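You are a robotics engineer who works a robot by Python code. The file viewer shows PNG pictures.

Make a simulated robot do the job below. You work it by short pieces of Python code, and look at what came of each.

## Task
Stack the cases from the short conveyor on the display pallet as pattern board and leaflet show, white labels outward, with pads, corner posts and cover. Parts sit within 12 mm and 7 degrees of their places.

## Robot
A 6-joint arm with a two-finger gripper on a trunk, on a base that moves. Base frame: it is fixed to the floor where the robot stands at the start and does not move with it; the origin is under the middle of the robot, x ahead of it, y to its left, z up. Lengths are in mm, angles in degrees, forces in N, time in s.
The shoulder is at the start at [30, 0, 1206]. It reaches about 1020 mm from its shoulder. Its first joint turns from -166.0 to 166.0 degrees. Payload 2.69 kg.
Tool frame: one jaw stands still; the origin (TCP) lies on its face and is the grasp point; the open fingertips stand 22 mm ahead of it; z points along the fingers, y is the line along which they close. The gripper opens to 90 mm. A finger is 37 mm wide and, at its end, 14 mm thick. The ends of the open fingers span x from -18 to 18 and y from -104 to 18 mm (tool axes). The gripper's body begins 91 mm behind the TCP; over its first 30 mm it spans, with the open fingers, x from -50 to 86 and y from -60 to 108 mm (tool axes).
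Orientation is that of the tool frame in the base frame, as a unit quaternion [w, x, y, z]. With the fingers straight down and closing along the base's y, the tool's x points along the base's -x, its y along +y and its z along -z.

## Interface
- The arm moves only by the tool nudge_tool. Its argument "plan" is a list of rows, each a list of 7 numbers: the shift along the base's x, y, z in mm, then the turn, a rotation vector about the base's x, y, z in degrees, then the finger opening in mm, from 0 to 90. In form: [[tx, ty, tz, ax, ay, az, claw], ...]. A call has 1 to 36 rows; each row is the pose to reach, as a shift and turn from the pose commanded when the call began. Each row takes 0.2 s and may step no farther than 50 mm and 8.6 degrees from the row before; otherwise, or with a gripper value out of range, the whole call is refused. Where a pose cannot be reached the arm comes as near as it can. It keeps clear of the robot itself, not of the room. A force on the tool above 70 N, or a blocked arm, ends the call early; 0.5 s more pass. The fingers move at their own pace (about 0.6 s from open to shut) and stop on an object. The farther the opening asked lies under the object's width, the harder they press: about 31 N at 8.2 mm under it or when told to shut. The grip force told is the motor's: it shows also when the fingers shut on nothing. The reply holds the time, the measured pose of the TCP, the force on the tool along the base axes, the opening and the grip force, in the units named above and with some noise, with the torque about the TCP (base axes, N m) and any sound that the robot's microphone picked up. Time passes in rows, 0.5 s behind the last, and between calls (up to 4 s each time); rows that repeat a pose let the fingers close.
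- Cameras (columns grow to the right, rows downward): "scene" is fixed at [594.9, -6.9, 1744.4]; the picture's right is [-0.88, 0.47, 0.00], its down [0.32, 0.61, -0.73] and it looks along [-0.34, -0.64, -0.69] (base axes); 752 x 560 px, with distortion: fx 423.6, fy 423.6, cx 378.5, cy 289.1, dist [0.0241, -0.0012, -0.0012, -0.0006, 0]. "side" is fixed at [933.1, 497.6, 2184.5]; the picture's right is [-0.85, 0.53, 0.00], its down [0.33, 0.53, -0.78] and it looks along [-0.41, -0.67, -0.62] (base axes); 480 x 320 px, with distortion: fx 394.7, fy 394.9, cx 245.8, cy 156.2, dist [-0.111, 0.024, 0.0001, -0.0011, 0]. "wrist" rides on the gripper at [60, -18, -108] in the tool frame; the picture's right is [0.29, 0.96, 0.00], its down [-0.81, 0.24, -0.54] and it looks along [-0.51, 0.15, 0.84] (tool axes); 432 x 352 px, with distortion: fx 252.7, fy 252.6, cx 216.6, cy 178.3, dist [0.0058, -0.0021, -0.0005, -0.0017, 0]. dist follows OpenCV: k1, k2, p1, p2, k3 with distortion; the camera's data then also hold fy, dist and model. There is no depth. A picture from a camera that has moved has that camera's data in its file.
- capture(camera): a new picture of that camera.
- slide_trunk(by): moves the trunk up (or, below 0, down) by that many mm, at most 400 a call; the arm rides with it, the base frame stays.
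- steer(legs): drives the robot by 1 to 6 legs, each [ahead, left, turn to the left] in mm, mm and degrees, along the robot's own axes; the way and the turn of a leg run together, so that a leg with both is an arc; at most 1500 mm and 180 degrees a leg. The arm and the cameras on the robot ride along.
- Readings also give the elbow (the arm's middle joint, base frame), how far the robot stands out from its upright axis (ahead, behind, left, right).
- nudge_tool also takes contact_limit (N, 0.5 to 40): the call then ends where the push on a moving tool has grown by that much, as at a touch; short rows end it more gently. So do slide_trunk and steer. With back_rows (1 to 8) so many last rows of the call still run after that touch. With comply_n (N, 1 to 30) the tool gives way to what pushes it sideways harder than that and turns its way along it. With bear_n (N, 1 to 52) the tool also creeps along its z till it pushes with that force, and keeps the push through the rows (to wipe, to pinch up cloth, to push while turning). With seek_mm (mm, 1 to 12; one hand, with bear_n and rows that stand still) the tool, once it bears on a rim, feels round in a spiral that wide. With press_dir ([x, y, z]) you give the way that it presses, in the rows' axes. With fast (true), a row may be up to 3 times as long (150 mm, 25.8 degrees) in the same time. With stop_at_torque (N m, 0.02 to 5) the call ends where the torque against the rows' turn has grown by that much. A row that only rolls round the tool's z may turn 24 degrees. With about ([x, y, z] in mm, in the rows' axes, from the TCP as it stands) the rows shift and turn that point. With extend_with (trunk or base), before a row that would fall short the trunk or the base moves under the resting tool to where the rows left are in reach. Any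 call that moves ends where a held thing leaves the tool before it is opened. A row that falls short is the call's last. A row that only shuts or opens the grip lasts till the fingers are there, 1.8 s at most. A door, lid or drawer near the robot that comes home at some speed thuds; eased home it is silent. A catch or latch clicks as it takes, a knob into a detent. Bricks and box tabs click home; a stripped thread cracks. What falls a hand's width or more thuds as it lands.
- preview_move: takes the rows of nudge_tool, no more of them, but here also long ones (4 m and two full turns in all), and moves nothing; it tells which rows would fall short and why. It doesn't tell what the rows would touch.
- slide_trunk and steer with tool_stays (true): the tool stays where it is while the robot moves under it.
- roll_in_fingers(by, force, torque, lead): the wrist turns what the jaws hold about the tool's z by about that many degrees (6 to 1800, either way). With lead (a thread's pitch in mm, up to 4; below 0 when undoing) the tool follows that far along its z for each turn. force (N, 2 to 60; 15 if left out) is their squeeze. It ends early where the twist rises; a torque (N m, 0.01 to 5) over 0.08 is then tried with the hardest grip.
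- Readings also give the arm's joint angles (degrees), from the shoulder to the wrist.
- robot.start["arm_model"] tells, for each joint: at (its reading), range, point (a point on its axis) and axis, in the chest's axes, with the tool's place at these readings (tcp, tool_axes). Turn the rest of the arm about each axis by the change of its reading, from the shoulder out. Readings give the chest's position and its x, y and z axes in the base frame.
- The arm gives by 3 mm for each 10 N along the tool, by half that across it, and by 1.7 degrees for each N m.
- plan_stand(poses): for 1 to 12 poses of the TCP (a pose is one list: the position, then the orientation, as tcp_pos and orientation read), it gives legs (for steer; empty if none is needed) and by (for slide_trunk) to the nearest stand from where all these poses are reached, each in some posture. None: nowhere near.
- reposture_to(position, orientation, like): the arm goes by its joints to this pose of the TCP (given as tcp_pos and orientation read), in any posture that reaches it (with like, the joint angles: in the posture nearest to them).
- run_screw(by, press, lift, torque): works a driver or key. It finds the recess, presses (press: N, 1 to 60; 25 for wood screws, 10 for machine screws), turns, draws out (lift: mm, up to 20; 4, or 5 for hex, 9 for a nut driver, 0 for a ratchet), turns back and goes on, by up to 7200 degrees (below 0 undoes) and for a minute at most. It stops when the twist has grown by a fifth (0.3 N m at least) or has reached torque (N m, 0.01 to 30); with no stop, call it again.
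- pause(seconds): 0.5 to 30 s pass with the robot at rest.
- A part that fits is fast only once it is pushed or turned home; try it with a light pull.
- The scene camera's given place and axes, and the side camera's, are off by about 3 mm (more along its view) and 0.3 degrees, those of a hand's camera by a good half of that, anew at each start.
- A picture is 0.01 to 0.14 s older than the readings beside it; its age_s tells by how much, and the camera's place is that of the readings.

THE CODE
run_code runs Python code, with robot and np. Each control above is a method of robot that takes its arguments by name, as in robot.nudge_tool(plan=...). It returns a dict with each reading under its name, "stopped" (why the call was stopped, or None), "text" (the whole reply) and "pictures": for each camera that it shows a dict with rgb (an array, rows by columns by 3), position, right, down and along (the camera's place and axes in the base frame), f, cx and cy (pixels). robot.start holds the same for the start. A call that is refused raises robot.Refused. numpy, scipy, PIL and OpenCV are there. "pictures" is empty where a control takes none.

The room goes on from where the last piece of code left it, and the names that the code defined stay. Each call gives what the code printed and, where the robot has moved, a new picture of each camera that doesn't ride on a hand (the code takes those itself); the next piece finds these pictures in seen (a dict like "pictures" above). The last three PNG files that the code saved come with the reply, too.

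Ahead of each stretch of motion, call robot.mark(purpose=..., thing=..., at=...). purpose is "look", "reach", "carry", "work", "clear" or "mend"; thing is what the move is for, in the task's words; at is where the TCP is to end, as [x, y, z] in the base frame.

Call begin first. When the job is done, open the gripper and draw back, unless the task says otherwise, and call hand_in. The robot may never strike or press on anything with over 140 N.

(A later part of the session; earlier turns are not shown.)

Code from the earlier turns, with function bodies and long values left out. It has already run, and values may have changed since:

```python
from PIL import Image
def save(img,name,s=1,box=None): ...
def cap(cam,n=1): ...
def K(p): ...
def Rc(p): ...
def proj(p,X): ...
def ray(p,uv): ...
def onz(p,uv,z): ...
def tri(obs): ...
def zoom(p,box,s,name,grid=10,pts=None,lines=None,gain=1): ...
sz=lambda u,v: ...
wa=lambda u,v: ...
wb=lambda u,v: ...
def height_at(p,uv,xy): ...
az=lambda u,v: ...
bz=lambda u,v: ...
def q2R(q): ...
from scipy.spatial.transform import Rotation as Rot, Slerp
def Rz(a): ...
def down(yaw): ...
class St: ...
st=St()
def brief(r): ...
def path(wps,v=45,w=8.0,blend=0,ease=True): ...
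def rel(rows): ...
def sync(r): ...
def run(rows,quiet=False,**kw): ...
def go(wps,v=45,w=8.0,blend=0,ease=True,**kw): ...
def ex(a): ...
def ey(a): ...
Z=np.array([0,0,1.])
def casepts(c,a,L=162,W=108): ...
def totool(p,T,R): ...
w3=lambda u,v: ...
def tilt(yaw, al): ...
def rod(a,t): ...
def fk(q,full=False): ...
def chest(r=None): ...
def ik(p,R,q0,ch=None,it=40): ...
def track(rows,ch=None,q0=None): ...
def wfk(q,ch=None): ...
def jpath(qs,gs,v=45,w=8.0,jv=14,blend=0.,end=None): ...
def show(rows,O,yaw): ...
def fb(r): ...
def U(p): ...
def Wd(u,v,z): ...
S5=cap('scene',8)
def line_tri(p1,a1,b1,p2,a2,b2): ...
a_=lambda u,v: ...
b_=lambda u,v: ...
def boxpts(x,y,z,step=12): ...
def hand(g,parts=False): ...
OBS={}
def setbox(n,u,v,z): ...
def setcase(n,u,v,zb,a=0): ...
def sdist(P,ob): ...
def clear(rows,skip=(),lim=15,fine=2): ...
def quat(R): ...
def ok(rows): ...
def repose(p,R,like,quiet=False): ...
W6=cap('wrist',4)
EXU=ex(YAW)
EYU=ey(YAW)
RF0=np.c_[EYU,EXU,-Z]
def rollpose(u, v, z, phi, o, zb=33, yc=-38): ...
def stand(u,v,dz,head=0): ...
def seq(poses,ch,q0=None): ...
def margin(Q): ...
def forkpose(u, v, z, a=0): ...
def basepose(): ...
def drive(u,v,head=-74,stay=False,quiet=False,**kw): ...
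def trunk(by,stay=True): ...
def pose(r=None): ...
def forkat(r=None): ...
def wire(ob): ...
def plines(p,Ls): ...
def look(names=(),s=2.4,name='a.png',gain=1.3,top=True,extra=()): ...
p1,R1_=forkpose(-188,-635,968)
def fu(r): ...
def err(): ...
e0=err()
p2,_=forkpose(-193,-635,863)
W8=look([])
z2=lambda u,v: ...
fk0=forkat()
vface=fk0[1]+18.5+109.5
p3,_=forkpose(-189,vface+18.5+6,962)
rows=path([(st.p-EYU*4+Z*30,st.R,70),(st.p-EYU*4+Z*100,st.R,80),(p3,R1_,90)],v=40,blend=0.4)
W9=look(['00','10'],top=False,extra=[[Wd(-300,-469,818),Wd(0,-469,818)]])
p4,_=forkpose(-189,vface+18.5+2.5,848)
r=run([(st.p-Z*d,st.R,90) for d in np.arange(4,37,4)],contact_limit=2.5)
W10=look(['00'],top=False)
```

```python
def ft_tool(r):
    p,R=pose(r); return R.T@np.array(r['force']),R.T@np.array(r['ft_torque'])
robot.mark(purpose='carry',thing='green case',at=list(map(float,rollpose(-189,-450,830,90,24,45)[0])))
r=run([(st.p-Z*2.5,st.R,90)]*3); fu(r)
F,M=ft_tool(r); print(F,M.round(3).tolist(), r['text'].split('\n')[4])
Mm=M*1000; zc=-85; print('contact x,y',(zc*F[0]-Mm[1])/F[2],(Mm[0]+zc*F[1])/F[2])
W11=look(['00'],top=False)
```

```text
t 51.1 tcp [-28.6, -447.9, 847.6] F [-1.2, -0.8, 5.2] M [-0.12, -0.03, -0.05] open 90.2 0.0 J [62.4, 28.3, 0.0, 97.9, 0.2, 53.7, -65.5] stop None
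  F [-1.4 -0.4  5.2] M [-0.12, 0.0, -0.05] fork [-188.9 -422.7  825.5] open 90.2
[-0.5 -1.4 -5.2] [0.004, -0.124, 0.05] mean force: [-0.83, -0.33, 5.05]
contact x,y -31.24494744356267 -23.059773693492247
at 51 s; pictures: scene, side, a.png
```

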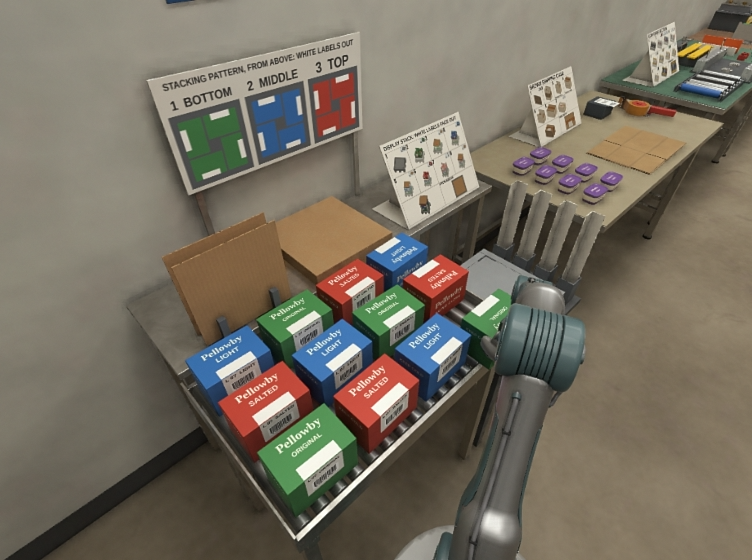

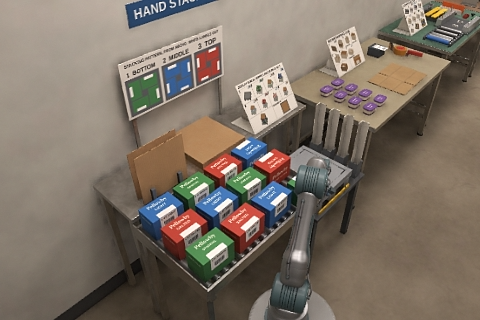

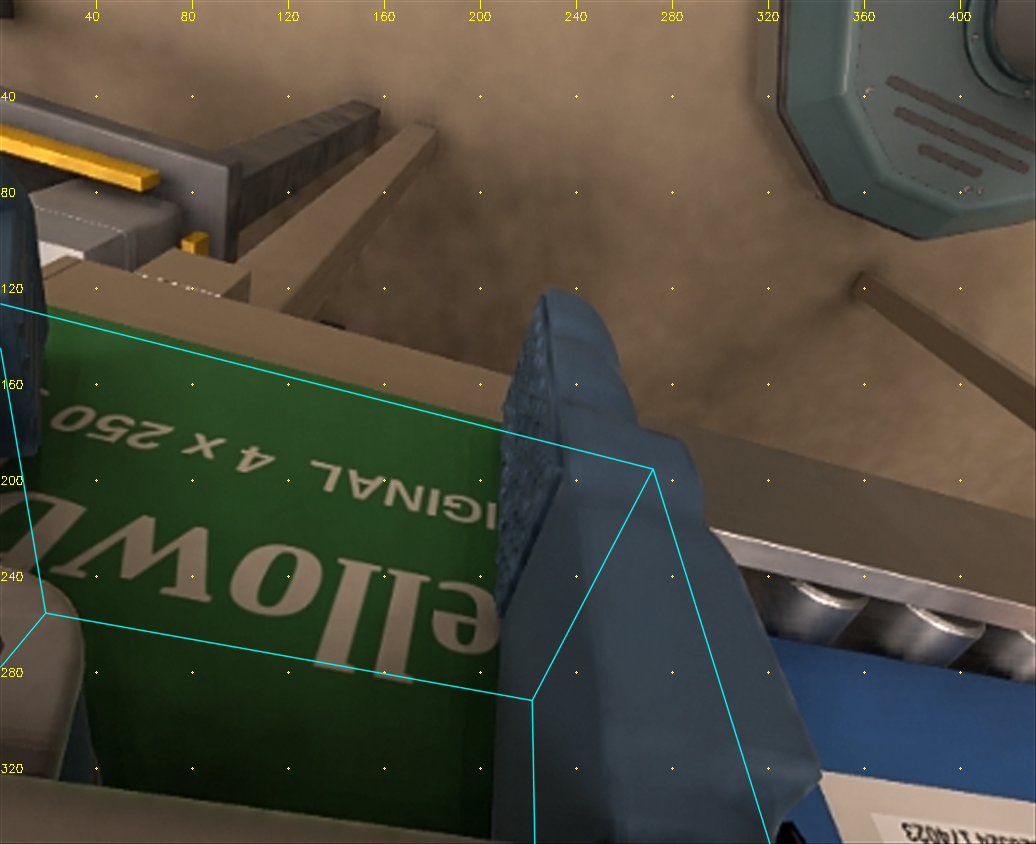

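```python
def about(p,R,piv,axis,ang):
    Q=rod(axis,np.radians(ang)); return piv+Q@(p-piv),Q@R
def rollrows(dphi,v,z,n,back=0,inw=0,g=90):
    rows=[]
    for k in range(1,n+1):
        f=k/n; p,R=about(st.p,st.R,Wd(0,v,z),-EXU,dphi*f); rows.append((p-R[:,2]*back*f-R[:,0]*inw*f,R,g))
    return rows
def phi_now(): 
    R=pose()[1]; return np.degrees(np.arctan2(-R[:,2]@EYU,-R[2,2]))
def toolbox(zb,x0=-18.5,yc=-38,dphi=0):
    # case wire in the tool frame: near face at x0, bottom at zb
    p,R=pose(); Q=Rot.from_euler('y',dphi,degrees=True).as_matrix(); o=np.array([x0,yc,zb])
    V=lambda a,b,c:p+R@(o+Q@np.array([-109.5*a,81.5*b,-113*c]))
    return [[V(0,b,c) for b,c in[(-1,0),(1,0),(1,1),(-1,1),(-1,0)]]]
def rep(r):
    F,M=ft_tool(r); print('  phi %.1f'%phi_now(),'Fw',U(r['force']),'Ft',F,'Mt',M.round(2).tolist(),'fork',forkat(r),'J',r['joint angles'],r['stopped'] or '')
r=run(rollrows(12,-479,821,4),quiet=True); rep(r)
W12=look([],extra=toolbox(27,-21))
```

```text
phi 12.1 Fw [1.6 1.6 4.1] Ft [ 0.7  1.6 -4.4] Mt [0.09, -0.21, -0.01] fork [-189.1 -422.1  813.9] J [67.7, 27.2, 0.0, 103.1, 15.9, 46.5, -81.3]
at 52 s; pictures: scene, side, a.png
```

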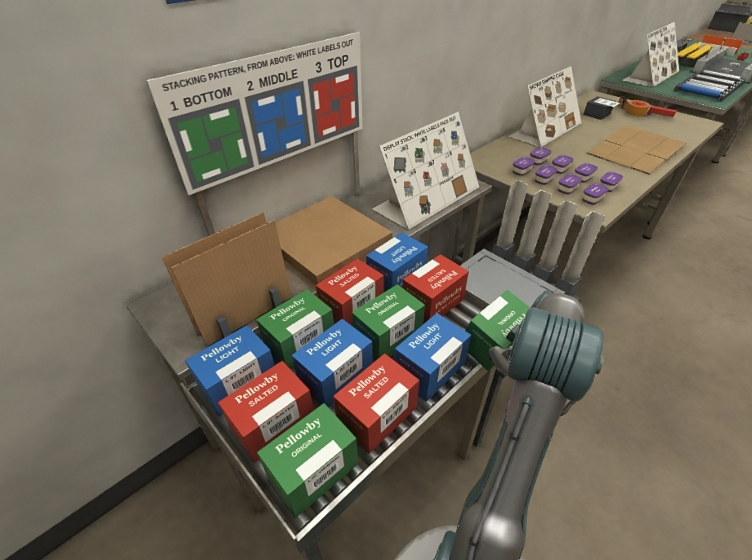

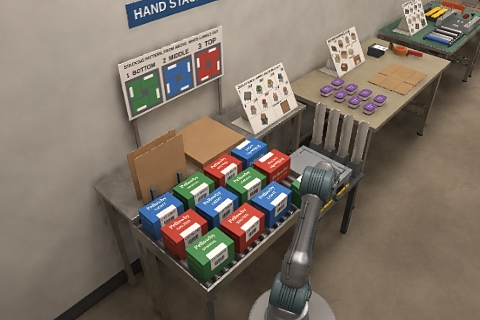

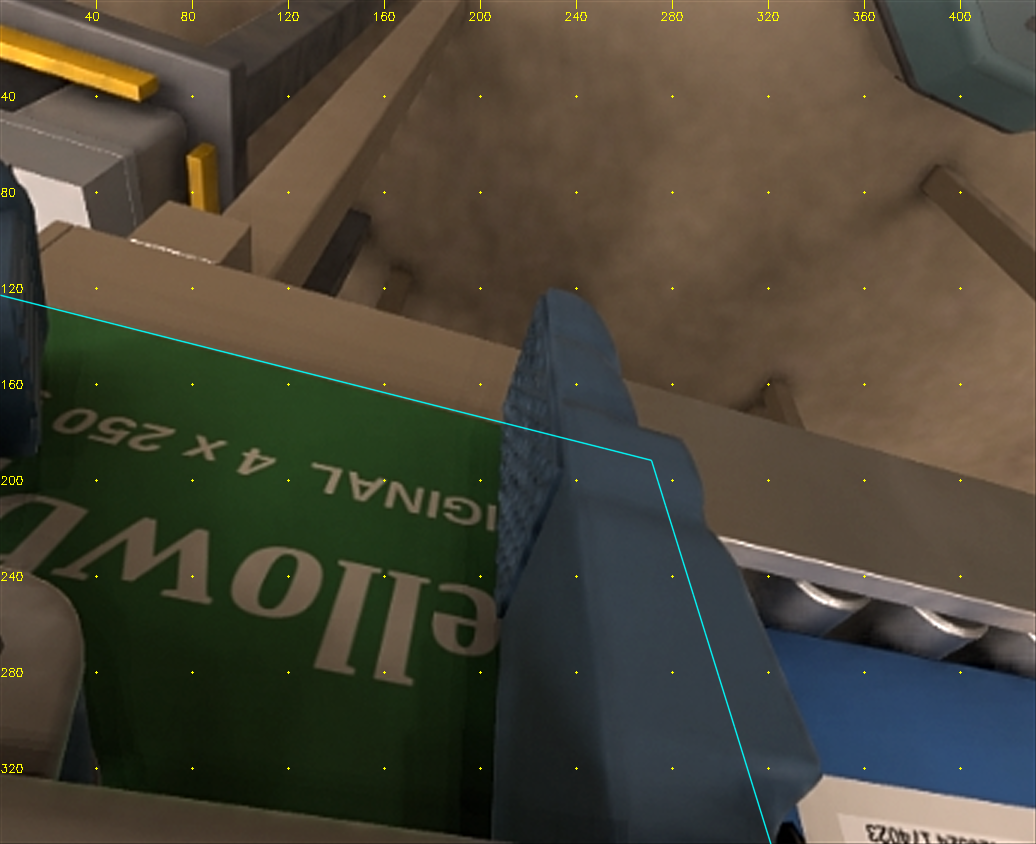

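```python
r=run(rollrows(13,-473,819,3),quiet=True); rep(r)
if not r['stopped'] and np.linalg.norm(r['force'])<15:
    r=run(rollrows(14,-470,818,3),quiet=True); rep(r)
W12=look([],extra=toolbox(27,-21))
```

```text
phi 25.1 Fw [-0.6  2.6  4.8] Ft [ 0.3 -0.6 -5.4] Mt [0.09, -0.18, -0.02] fork [-190.1 -423.7  803.6] J [73.4, 28.1, 0.0, 107.2, 36.2, 44.3, -102.6] 
  phi 39.2 Fw [-0.4  5.3 -0.3] Ft [ 4.3 -0.4 -3.1] Mt [-0.04, -0.23, 0.06] fork [-191.8 -427.   791.4] J [78.9, 31.4, 0.0, 110.3, 57.0, 48.3, -124.7]
at 54 s; pictures: scene, side, a.png
```

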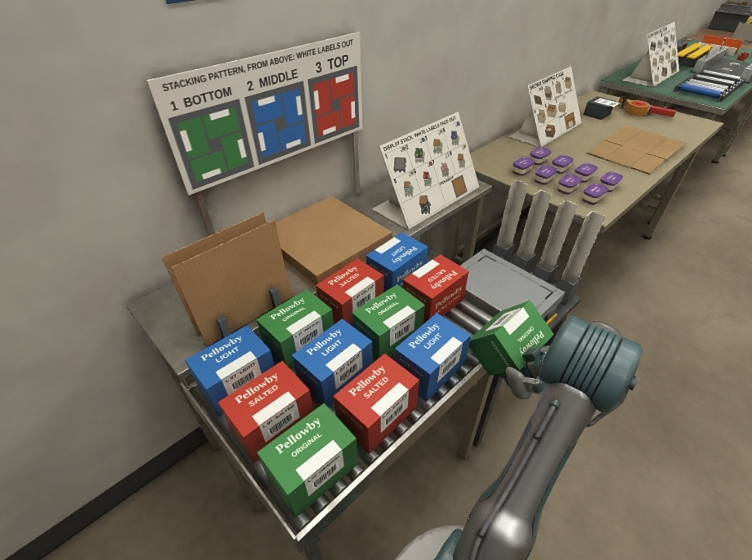

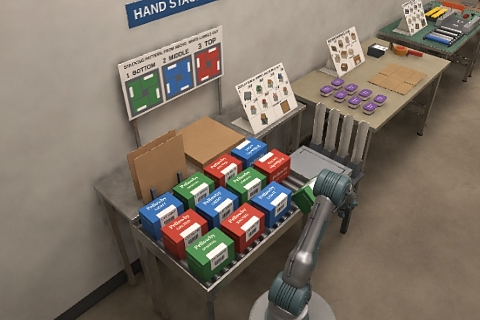

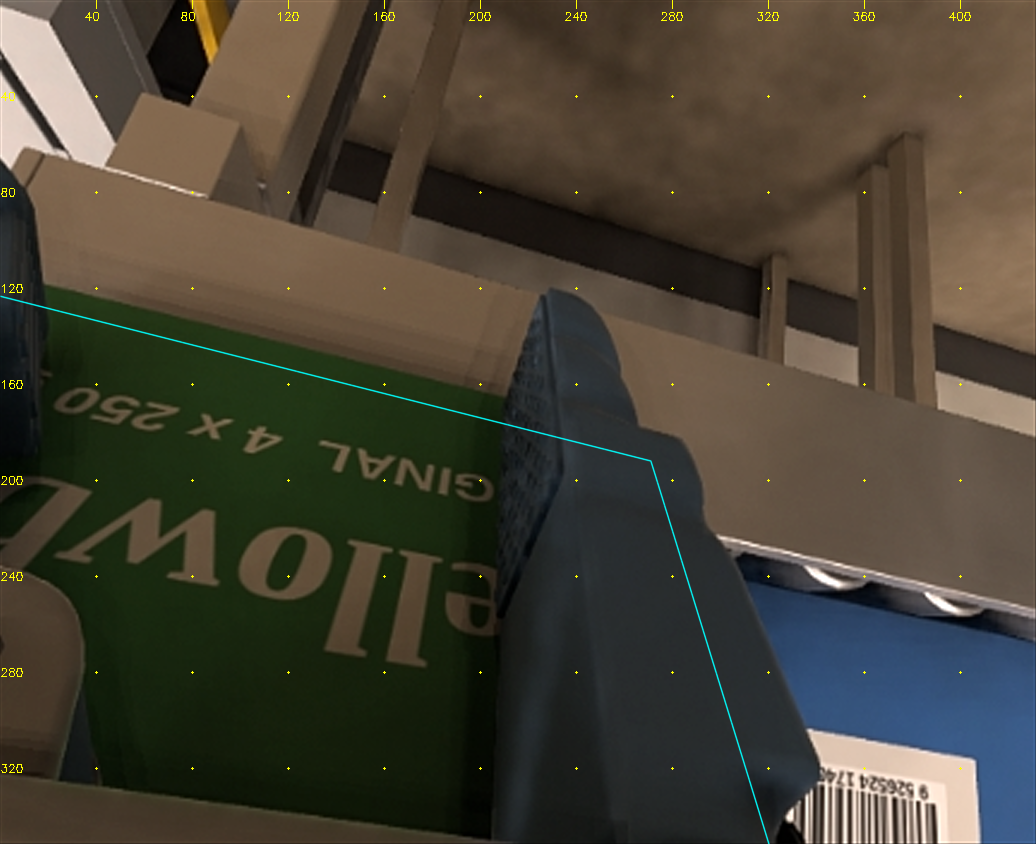

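```python
rows=rollrows(32,-469,818,6,back=1.5); print(ok(rows))
r=run(rows,quiet=True); rep(r)
if not r['stopped'] and np.linalg.norm(r['force'])<15:
    rows=rollrows(17,-469,818,5,back=10)+[]; print(ok(rows))
    r=run(rows+[rows[-1]]*2,quiet=True); rep(r); print(r['text'].split('\n')[4])
W12=look([],extra=toolbox(27,-18.5))
```

```text
every row is in reach
  phi 71.3 Fw [ -0.9   6.4 -11.4] Ft [12.8 -1.  -2.4] Mt [0.01, -0.31, 0.31] fork [-190.6 -445.9  774.3] J [86.0, 46.4, 0.0, 111.1, 83.8, 72.3, -156.0] 
every row is in reach
  phi 88.4 Fw [  0.    0.8 -11.4] Ft [11.4 -0.1 -0.5] Mt [-0.02, -0.3, 0.42] fork [-190.3 -446.7  769.6] J [87.4, 56.6, 0.0, 107.4, 89.4, 88.6, -163.5] 
mean force: [-0.44, -0.03, -10.92]
at 57 s; pictures: scene, side, a.png
```

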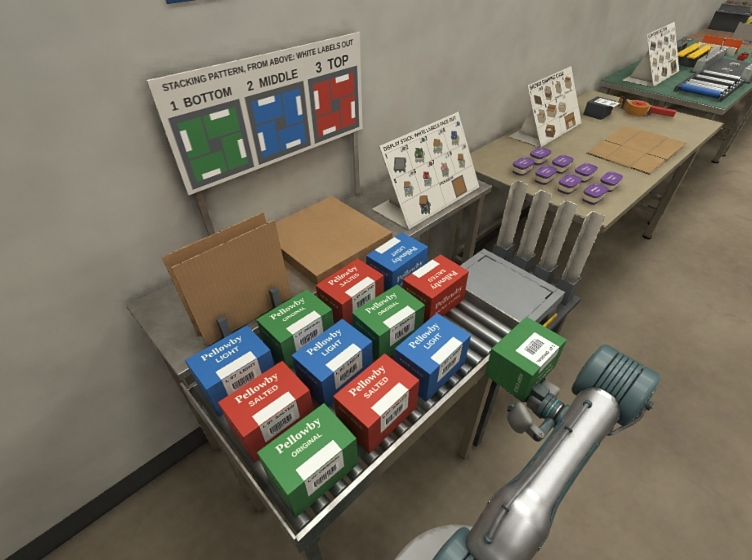

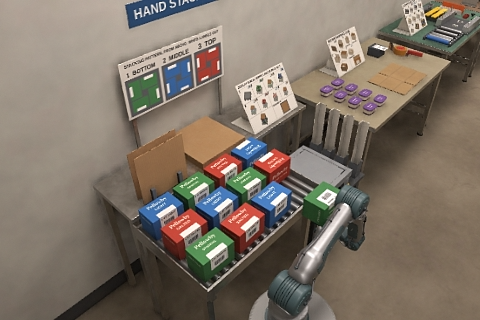

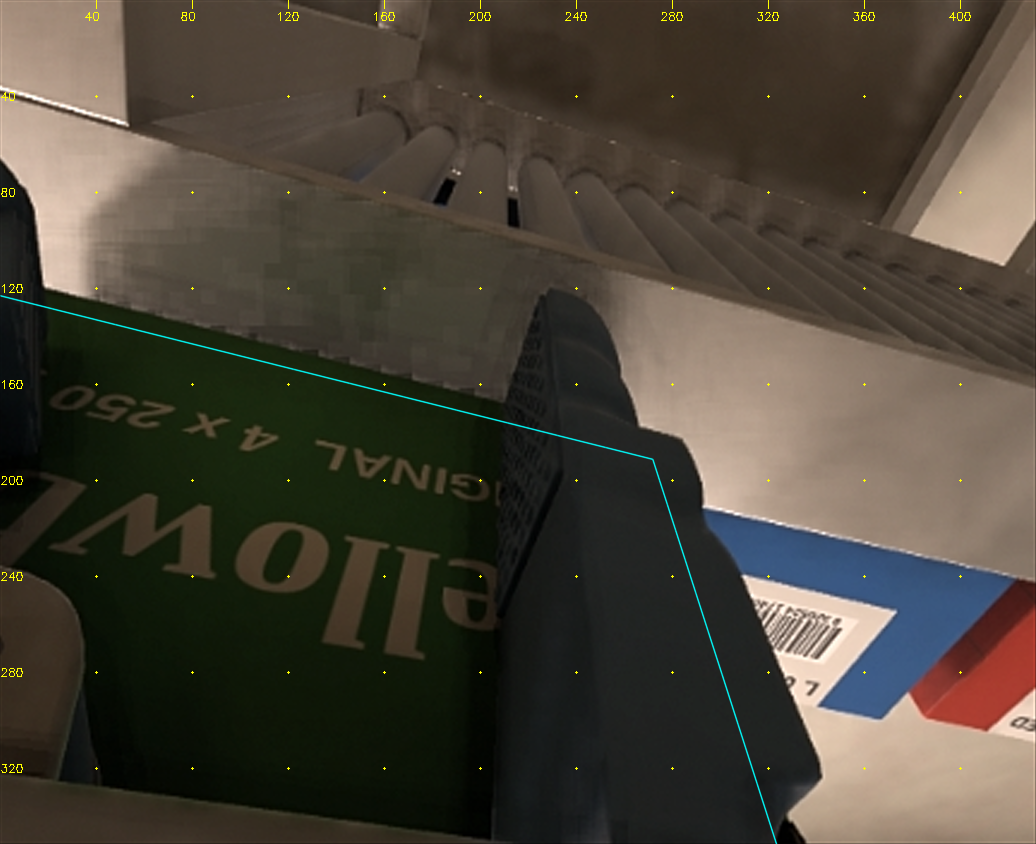

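```python
S7=cap('scene',8)
zoom(S7,(450,235,590,375),8,'a.png',10,gain=1.2)
zoom(W9,(0,10,130,270),4.2,'b.png',20,gain=1.1)
zoom(W6,(150,170,330,352),5.5,'c.png',20,gain=1.1)
```

```text
at 57 s; pictures: a.png, b.png, c.png
```

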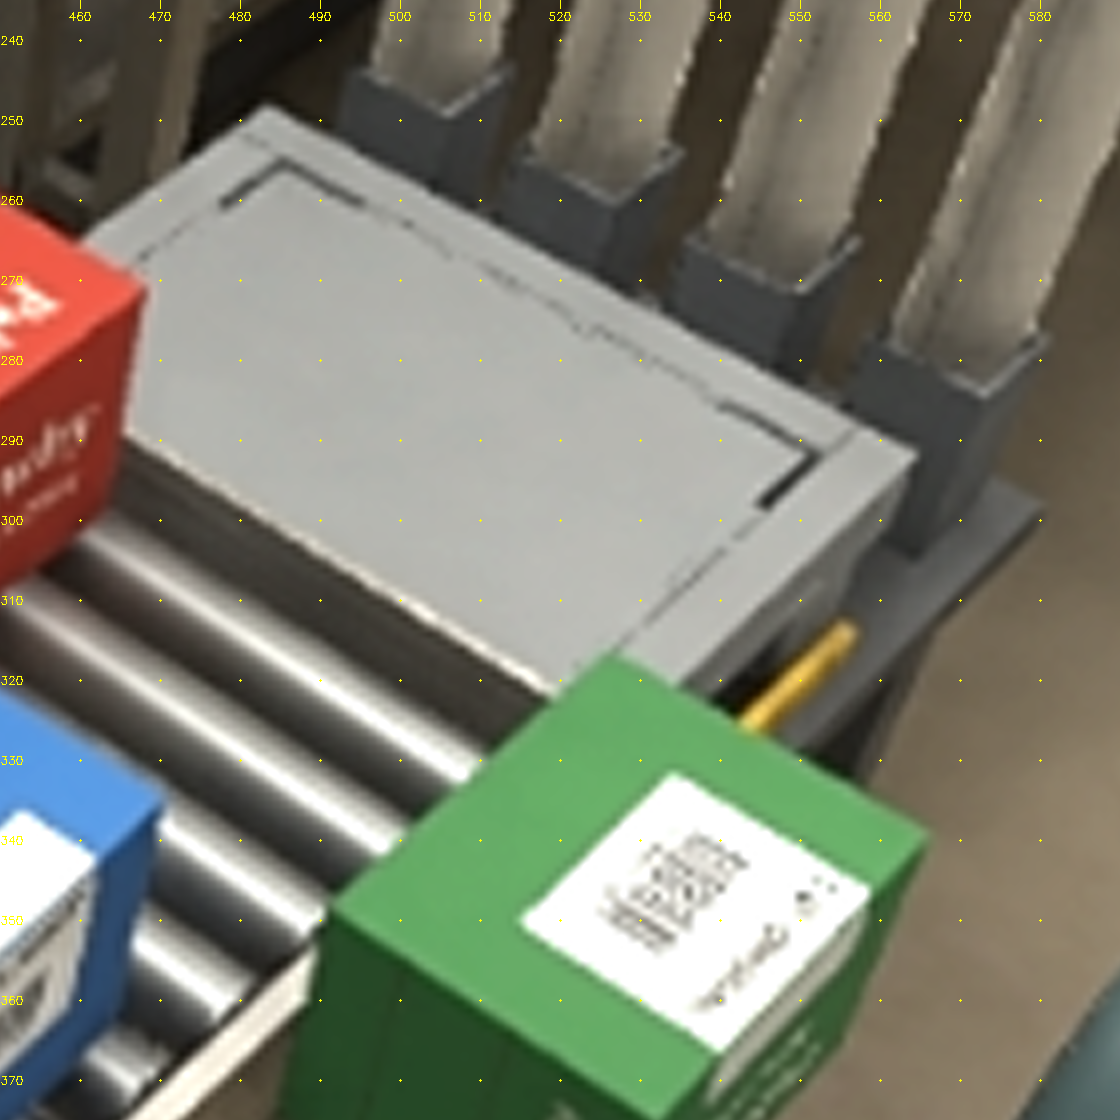

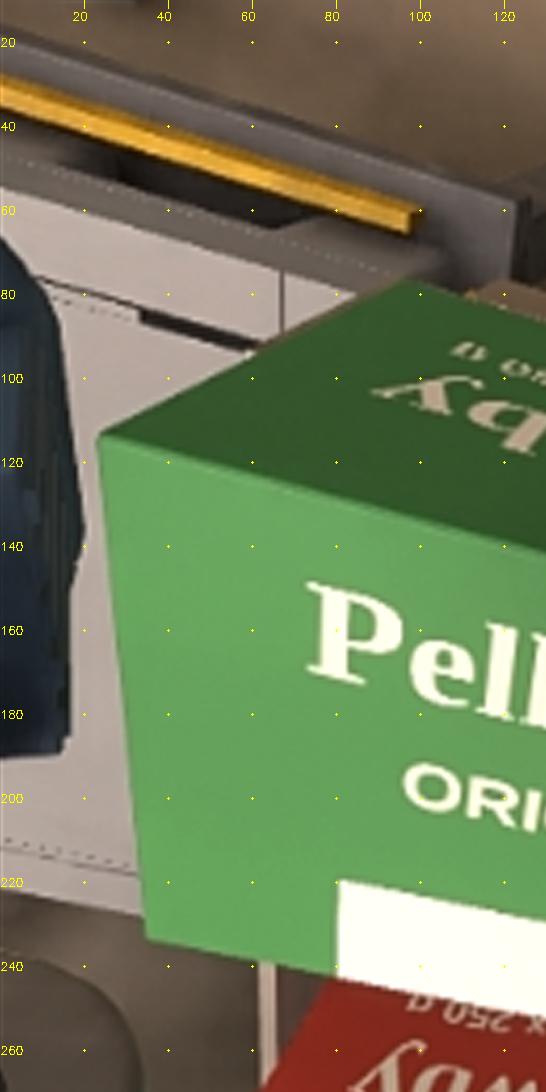

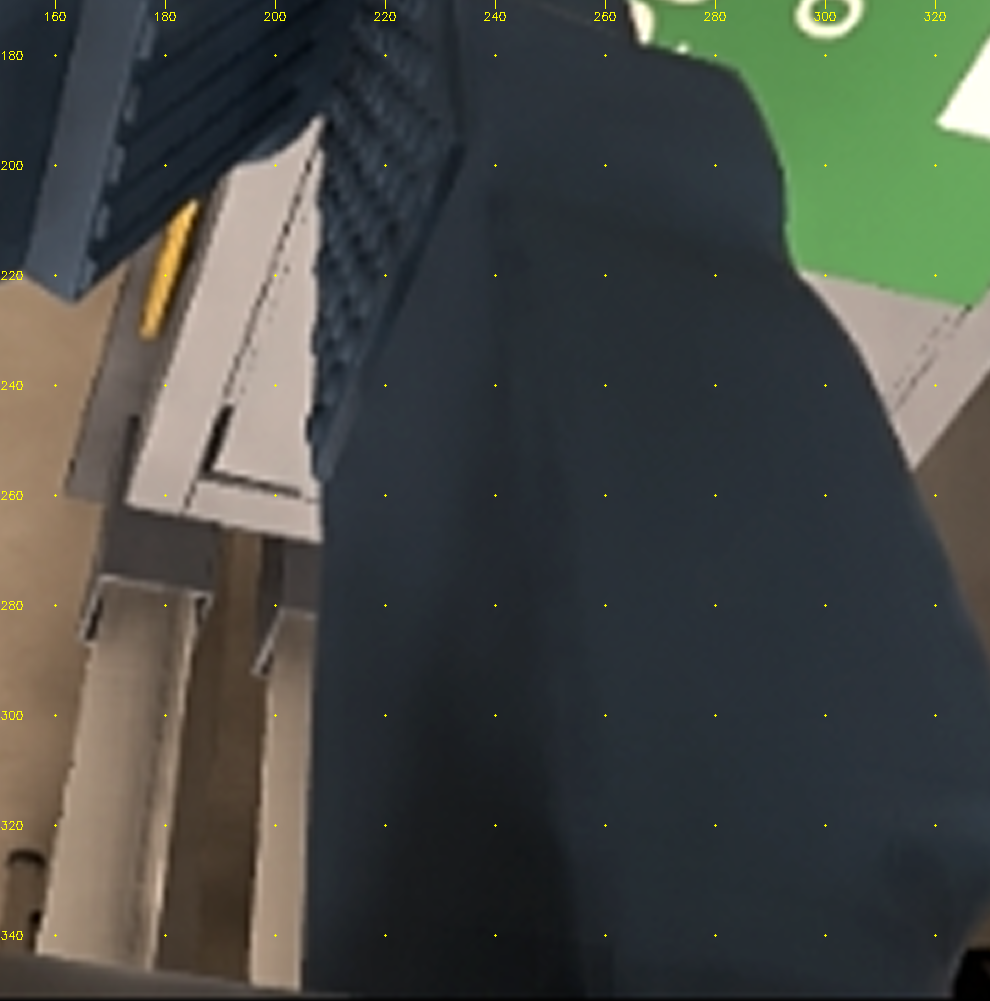

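```python
s8=lambda u,v:(450+u/8,235+v/8); b4=lambda u,v:(u/4.2,10+v/4.2); c5=lambda u,v:(150+u/5.5,170+v/5.5)
for z in (650,665,680,695,710):
    print(z,'scene',U(onz(S7,[s8(267,103),s8(919,453),s8(283,157),s8(820,455)],z))[:,:2].ravel())
    print('   W9 near',U(onz(W9,[b4(0,187),b4(355,293)],z))[:,1],'far',U(onz(W9,[b4(0,892),b4(143,915)],z))[:,1],'frame in',U(onz(W9,[b4(40,276),b4(255,344),b4(0,851)],z))[:,1],'slot end',U(onz(W9,[b4(140,310),b4(140,321),b4(283,273)],z))[:,:2].ravel())
    print('   W6',U(onz(W6,[c5(127,504),c5(200,476),c5(914,470)],z))[:,:2].ravel())
```

```text
650 scene [-726.4 -876.7 -724.7 -508.9 -695.2 -844.3 -690.7 -540. ]
   W9 near [-508.7 -508.8] far [-891.1 -887. ] frame in [-538.3 -540.9 -859.2] slot end [-432.4 -540.5 -432.7 -544.9 -378.5 -509.4]
   W6 [-725.9 -501.6 -694.1 -532.7 -584.1 -878.1]
665 scene [-708.6 -867.  -707.  -504.2 -677.8 -835.1 -673.4 -535. ]
   W9 near [-503.7 -503.8] far [-873.1 -869.2] frame in [-532.3 -534.8 -842.3] slot end [-423.5 -534.4 -423.8 -538.7 -371.5 -504.3]
   W6 [-707.1 -500.  -676.3 -530.1 -569.8 -864.7]
680 scene [-690.8 -857.4 -689.2 -499.6 -660.5 -825.8 -656.1 -529.9]
   W9 near [-498.7 -498.8] far [-855.1 -851.3] frame in [-526.3 -528.7 -825.4] slot end [-414.6 -528.3 -414.9 -532.5 -364.4 -499.3]
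   W6 [-688.4 -498.4 -658.5 -527.6 -555.5 -851.3]
695 scene [-673.1 -847.7 -671.5 -494.9 -643.2 -816.6 -638.9 -524.8]
   W9 near [-493.7 -493.8] far [-837.1 -833.5] frame in [-520.2 -522.6 -808.5] slot end [-405.7 -522.2 -406.  -526.2 -357.4 -494.3]
   W6 [-669.6 -496.7 -640.8 -525.  -541.2 -837.9]
710 scene [-655.3 -838.  -653.7 -490.3 -625.8 -807.4 -621.6 -519.8]
   W9 near [-488.7 -488.8] far [-819.1 -815.6] frame in [-514.2 -516.5 -791.6] slot end [-396.9 -516.1 -397.2 -520.  -350.3 -489.2]
   W6 [-650.8 -495.1 -623.  -522.4 -526.9 -824.4]
at 57 s; pictures: none, as the robot has not moved
```

```python
for n,o in [('yellow',[(W9,np.array(b4(414,213))),(S5,az(335,1008)),(W10,z2(152,175))]),('plate',[(W9,np.array(b4(517,203))),(S5,az(316,1072)),(W10,z2(229,166))])]:
    X,e=tri(o); print(n,U(X),e)
ob=[(W10,z2(152,175))]
print('post tops',[U(onz(S5,az(*q),z))[0] for q in[(392,100),(760,257)] for z in (950,1000)])
print('holder',U(onz(S7,s8(915,558),590)))
```

```text
yellow [-363.1 -496.   563.5] [array([-0.4,  0.9]), array([1., 1.]), array([-0. ,  2.1])]
plate [-325.5 -482.1  542.8] [array([-0.7,  0.5]), array([0.8, 0.6]), array([0.8, 1.6])]
post tops [array([-802.4, -835.9,  950. ]), array([-716., -794., 1000.]), array([-794.6, -547.1,  950. ]), array([-708.7, -523.4, 1000. ])]
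holder [[-727.6 -492.9  590. ]]
at 57 s; pictures: none, as the robot has not moved
```

```python
PZ=680.; PC=np.array([-512.,-676.]); PE=-499.; HS=140.
setbox('pallet',(-689,-335),(-853,-499),(560,680)); setbox('plate',(-830,-300),(-890,-466),(520,590)); setbox('posts',(-810,-712),(-880,-485),(560,1010))
del OBS['00']
robot.mark(purpose='carry',thing='green case',at=list(map(float,rollpose(-570,PE,PZ,0,24,28)[0])))
rows=path([(st.p+EYU*55,st.R,90)],v=20); print(ok(rows))
r=run(rows,quiet=True); rep(r)
h=basepose()[1]
r=drive(55,-157,h); rep(r)
W13=look([],extra=toolbox(30,-18.5)+wire(OBS['pallet']))
```

```text
every row is in reach
  phi 88.3 Fw [ -0.3  -0.2 -10.7] Ft [10.7 -0.4  0.5] Mt [-0.04, -0.28, 0.4] fork [-191.3 -393.9  771.2] J [93.5, 56.7, 0.0, 106.8, 83.5, 90.3, -163.0] 
t 68.5 tcp [-324.0, -475.0, 771.4] F [0.1, 0.5, -11.1] M [-0.2, -0.47, 0.02] open 90.0 0.1 J [93.4, 56.8, 0.0, 106.6, 83.5, 90.5, -163.0] stop None
  base [  66.8 -155.3] -77.3 tcp [-442.4 -367.3  771.4]
  phi 88.6 Fw [  0.2   0.5 -11.1] Ft [11.1  0.1 -0.2] Mt [-0.03, -0.32, 0.4] fork [-480.5 -389.1  770.4] J [93.4, 56.8, 0.0, 106.6, 83.5, 90.5, -163.0]
at 69 s; pictures: scene, side, a.png
```

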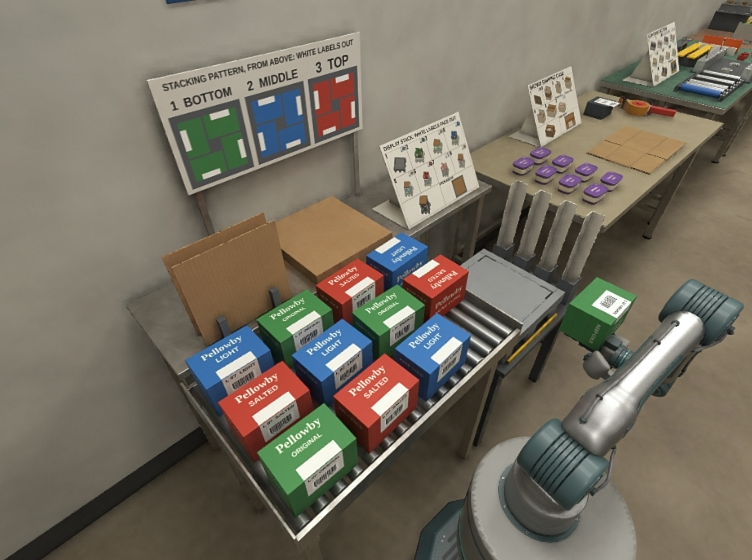

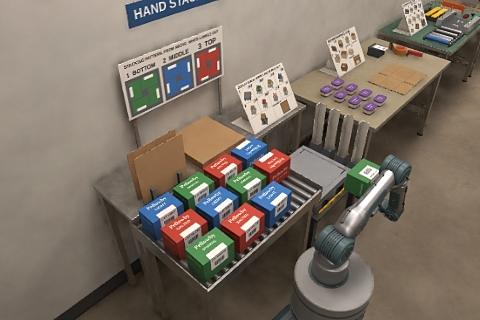

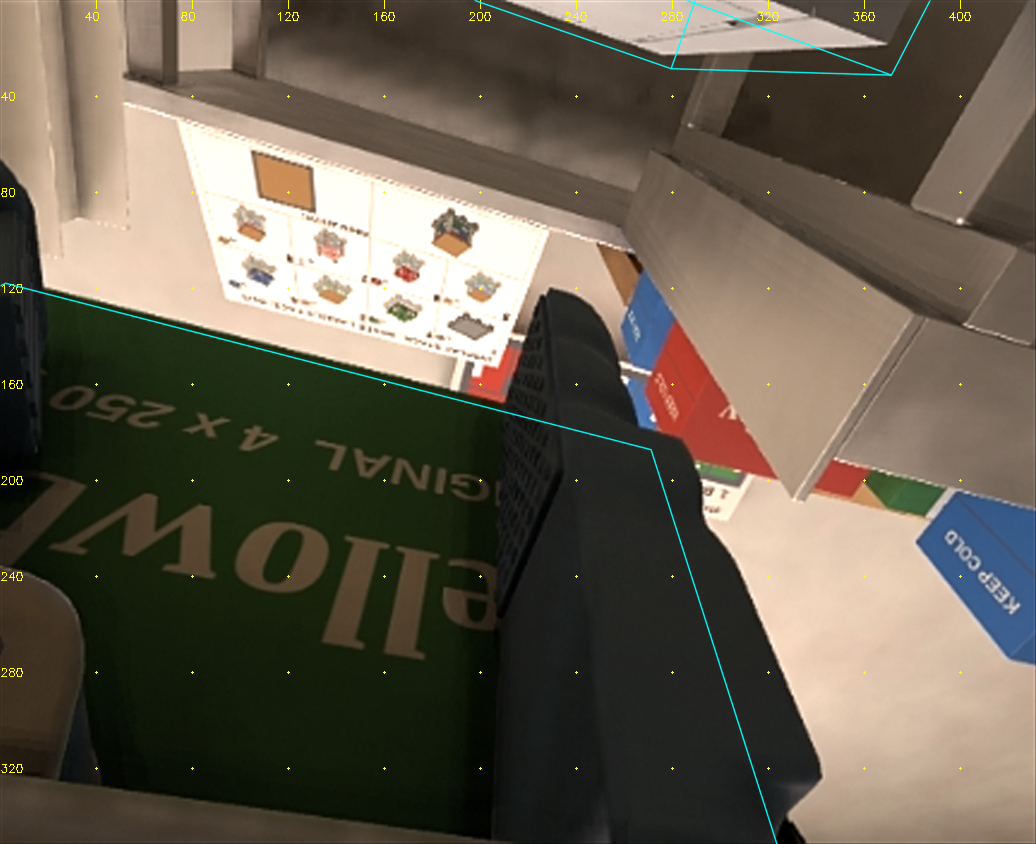

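```python
zoom(W13,(190,0,400,50),5.5,'a.png',10,gain=1)
zoom(W13,(60,30,240,165),6,'b.png',0,gain=0.9)
Image.open('b.png').rotate(180+14,Image.BICUBIC).save('b.png')
for z in (660,665,670,675,680):
    print(z,U(onz(W13,[z2(662,55),z2(886,44),z2(508,0)],z))[:,:2].ravel())
print(U(W13['position']))
X,e=tri([(W13,z2(803,500)),(S5,az(412,820))]); print('end stop top',U(X),e)
X,e=tri([(W13,z2(122,102)),(S5,az(257,128))]); print('table corner',U(X),e)
```

```text
660 [ -307.1 -1056.2  -304.   -576.8  -485.8 -1042.4]
665 [-321.7 -979.5 -318.9 -546.2 -483.2 -967.1]
670 [-336.3 -902.8 -333.8 -515.5 -480.6 -891.7]
675 [-350.9 -826.2 -348.7 -484.9 -478.1 -816.4]
680 [-365.5 -749.5 -363.6 -454.2 -475.5 -741.1]
[-459.1 -257.4  712.1]
end stop top [-294.4 -469.1  835.5] [array([-0., -0.]), array([ 0., -0.])]
table corner [-840.9 -964.5  858.2] [array([-0.6,  0.3]), array([-0.3,  0.2])]
at 69 s; pictures: a.png, b.png
```

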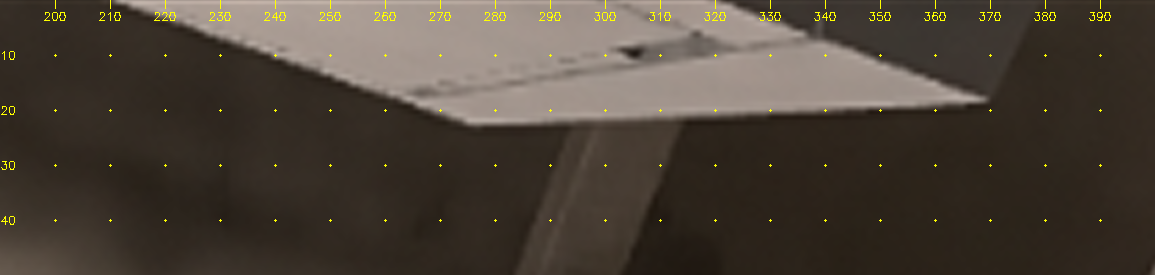

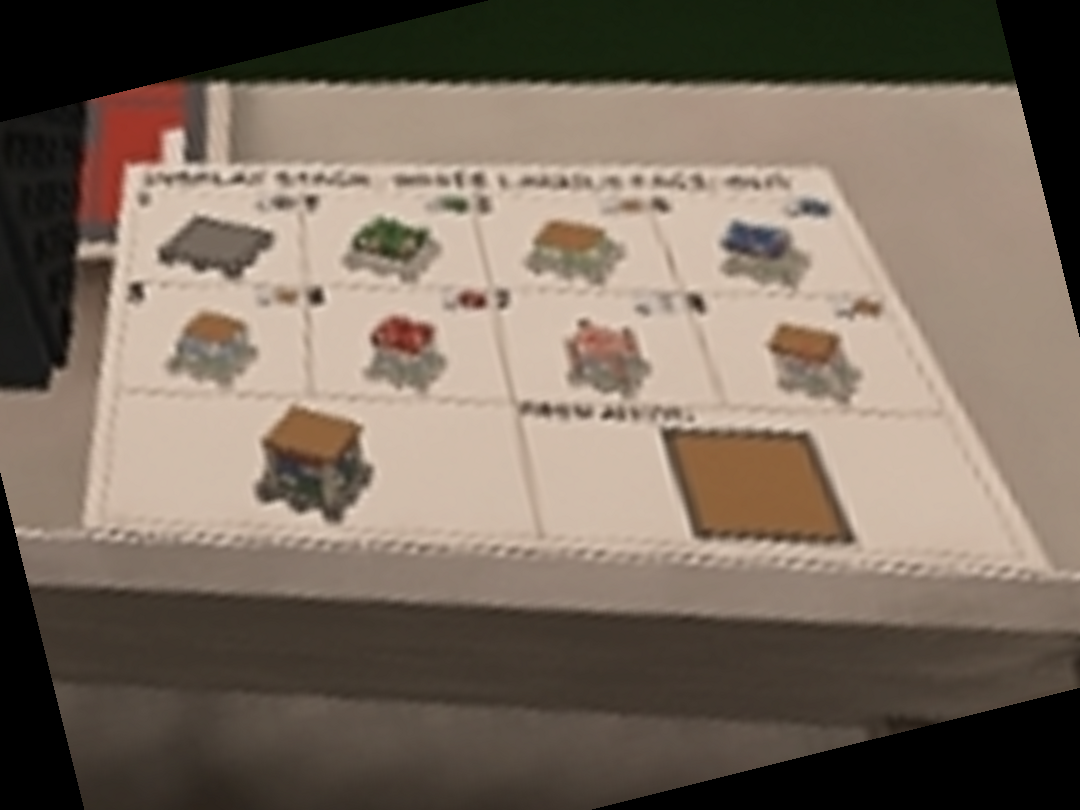

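```python
PZ=672.; PC=np.array([-519.,-682.]); PE=-502.; HS=141.
setbox('pallet',(-699,-339),(-863,-502),(560,672)); setbox('table',(-841,484),(-1330,-964),(820,858)); setbox('endstop',(-300,-290),(-962,-469),(760,836))
setbox('posts',(-815,-718),(-885,-485),(560,1010))
ud=-575
pa,Ra=rollpose(ud,PE,PZ,87,24,30+12)
rows=path([(pa+EYU*25+Z*10,Ra,90),(pa,Ra,90)],v=25,blend=0.5)
allr=rows+[(*rollpose(ud,PE,PZ,f,24,30),90) for f in range(80,-1,-8)]
print(ok(allr)); print(clear(allr,lim=25)); print(margin(track(allr)))
r=run(rows,quiet=True); rep(r); print(U(err()))
W14=look([],extra=toolbox(30,-18.5)+wire(OBS['pallet']))
```

```text
every row is in reach
{('plate', 'F'): (22.6, 9), ('pallet', 'F'): (12.1, 10), ('plate', 'M'): (24.3, 9)}
(9, 6, 41, 0)
  phi 87.3 Fw [ -0.   -0.1 -11.3] Ft [11.3 -0.1  0.6] Mt [-0.03, -0.29, 0.42] fork [-575.1 -481.3  629.1] J [83.6, 80.3, 0.0, 74.9, 91.6, 86.4, -154.8] 
[0.2 1.4 1.3]
at 71 s; pictures: scene, side, a.png
```

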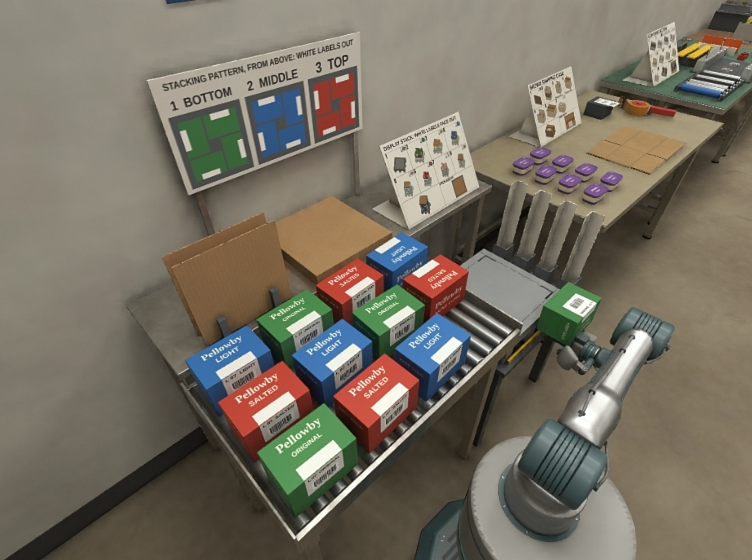

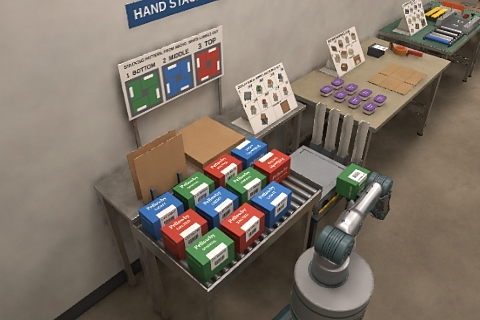

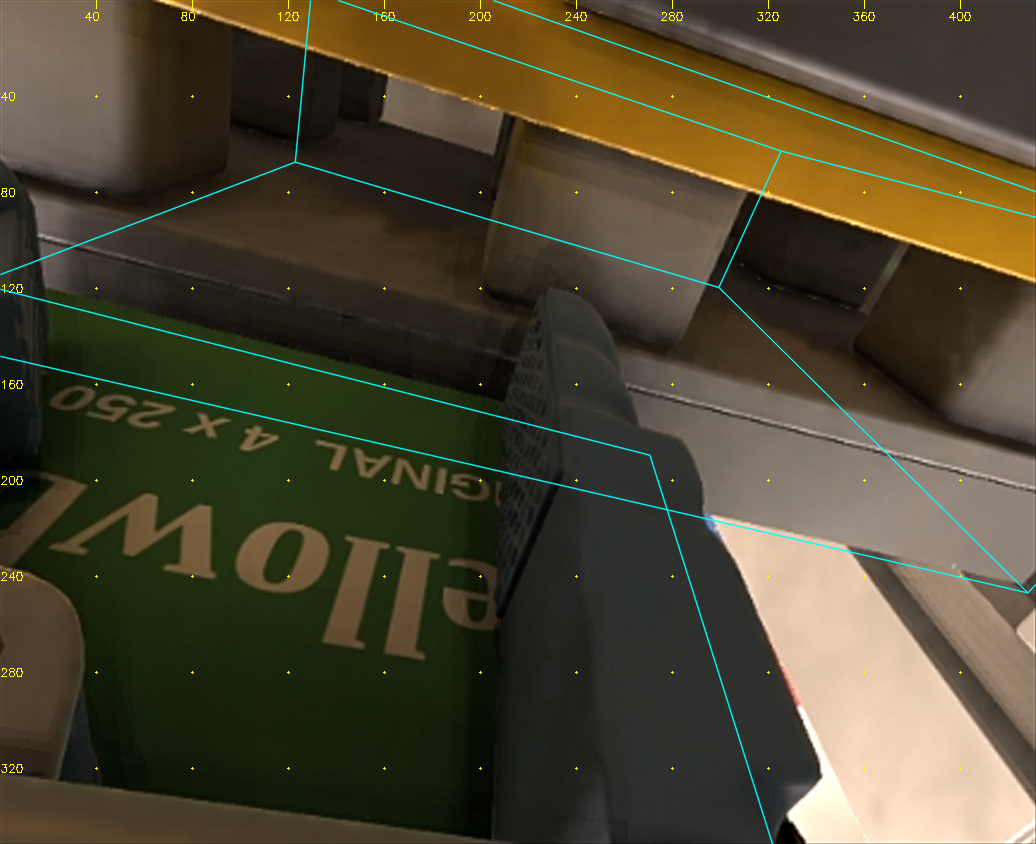

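```python
def offrows(u,v,z,o,tab,n,yc=-38):
    # tab: [(phi,zb)...] start to end
    ph=np.linspace(tab[0][0],tab[-1][0],n+1)[1:]; T=np.array(tab)[::-1]
    return [(*rollpose(u,v,z,f,o,np.interp(f,T[:,0],T[:,1]),yc),90) for f in ph]
r=run(offrows(ud,PE,PZ,24,[(87,42),(70,34),(50,31)],7),quiet=True); rep(r); print(U(err()))
if not r['stopped'] and np.linalg.norm(r['force'])<16:
    r=run(offrows(ud,PE,PZ,24,[(50,31),(28,28)],4),quiet=True); rep(r); print(U(err()))
W14=look([],extra=toolbox(30,-18.5)+[wire(OBS['pallet'])[1]])
```

```text
phi 50.2 Fw [ 1.7  6.3 -5.5] Ft [ 8.3  1.6 -1.3] Mt [-0.04, -0.08, 0.41] fork [-576.5 -464.7  645.9] J [79.3, 59.5, 0.0, 88.2, 71.6, 53.3, -138.4] 
[ 1.4 -2.7 -0.8]
  phi 27.9 Fw [0.1 8.3 4.3] Ft [ 5.3  0.1 -7.7] Mt [-0.01, -0.13, 0.4] fork [-575.8 -459.2  661.9] J [72.7, 52.5, 0.0, 87.3, 43.4, 41.3, -109.1] 
[ 0.8 -2.2 -4.7]
at 74 s; pictures: scene, side, a.png
```

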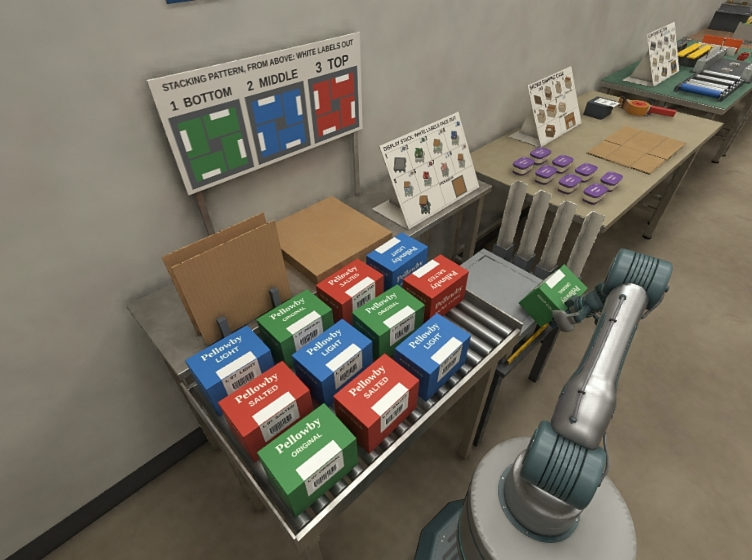

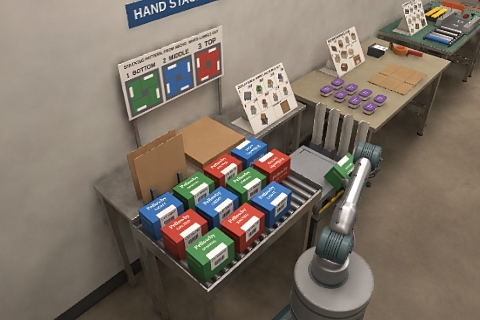

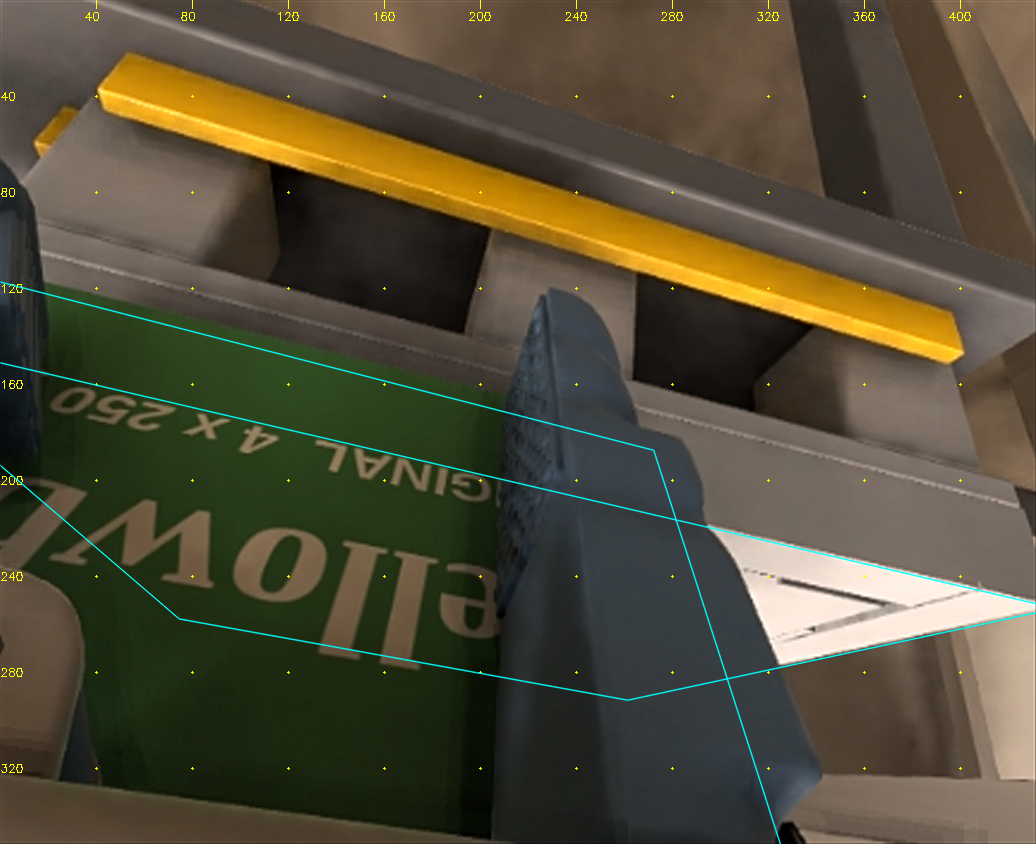

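```python
r=run(offrows(ud,PE,PZ,24,[(28,28),(0,29)],5),quiet=True); rep(r); print(U(err()))
def pushpose(u,v,z,a=0,lean=0,yc=-33):
    # (u,v,z): middle of the fork's pushing edge at the tips; a: turn from pushing toward -v
    R=Rz(a)@rod(-EXU,np.radians(lean))@RF0; return Wd(u,v,z)-R@np.array([-18.5,yc,22]),R
vend=PC[1]-HS+109.5
robot.mark(purpose='carry',thing='green case',at=list(map(float,pushpose(-578,vend,PZ+25,0,15)[0])))
rows=path([(*pushpose(ud,PE+26,PZ+24,0,0),75),(*pushpose(-577,PE-60,PZ+25,0,3),68),(*pushpose(-578,vend+25,PZ+25,0,15),65)],v=22,blend=0.5)
print(ok(rows),clear(rows,lim=20),margin(track(rows)))
if np.linalg.norm(r['force'])<15:
    r=run(rows,quiet=True); rep(r)
setcase('00',-578,vend+25-54.75,PZ)
W15=look(['00','pallet'],top=False)
```

```text
phi 0.0 Fw [-0.9 -0.1  2.6] Ft [-0.1 -0.9 -2.6] Mt [-0.09, 0.01, 0.22] fork [-574.8 -460.1  682.8] J [62.4, 52.2, 0.0, 78.0, -0.1, 49.4, -65.4] 
[-0.3  0.7 -3.6]
every row is in reach {('pallet', 'F'): (15.6, 11)} (50, 3, 50, 0)
  phi 14.7 Fw [-0.3  1.4  0.2] Ft [ 1.3 -0.3 -0.6] Mt [-0.01, -0.02, 0.01] fork [-585.4 -670.1  694. ] J [52.5, 64.4, 0.0, 52.0, 14.7, 56.0, -63.0]
at 78 s; pictures: scene, side, a.png
```

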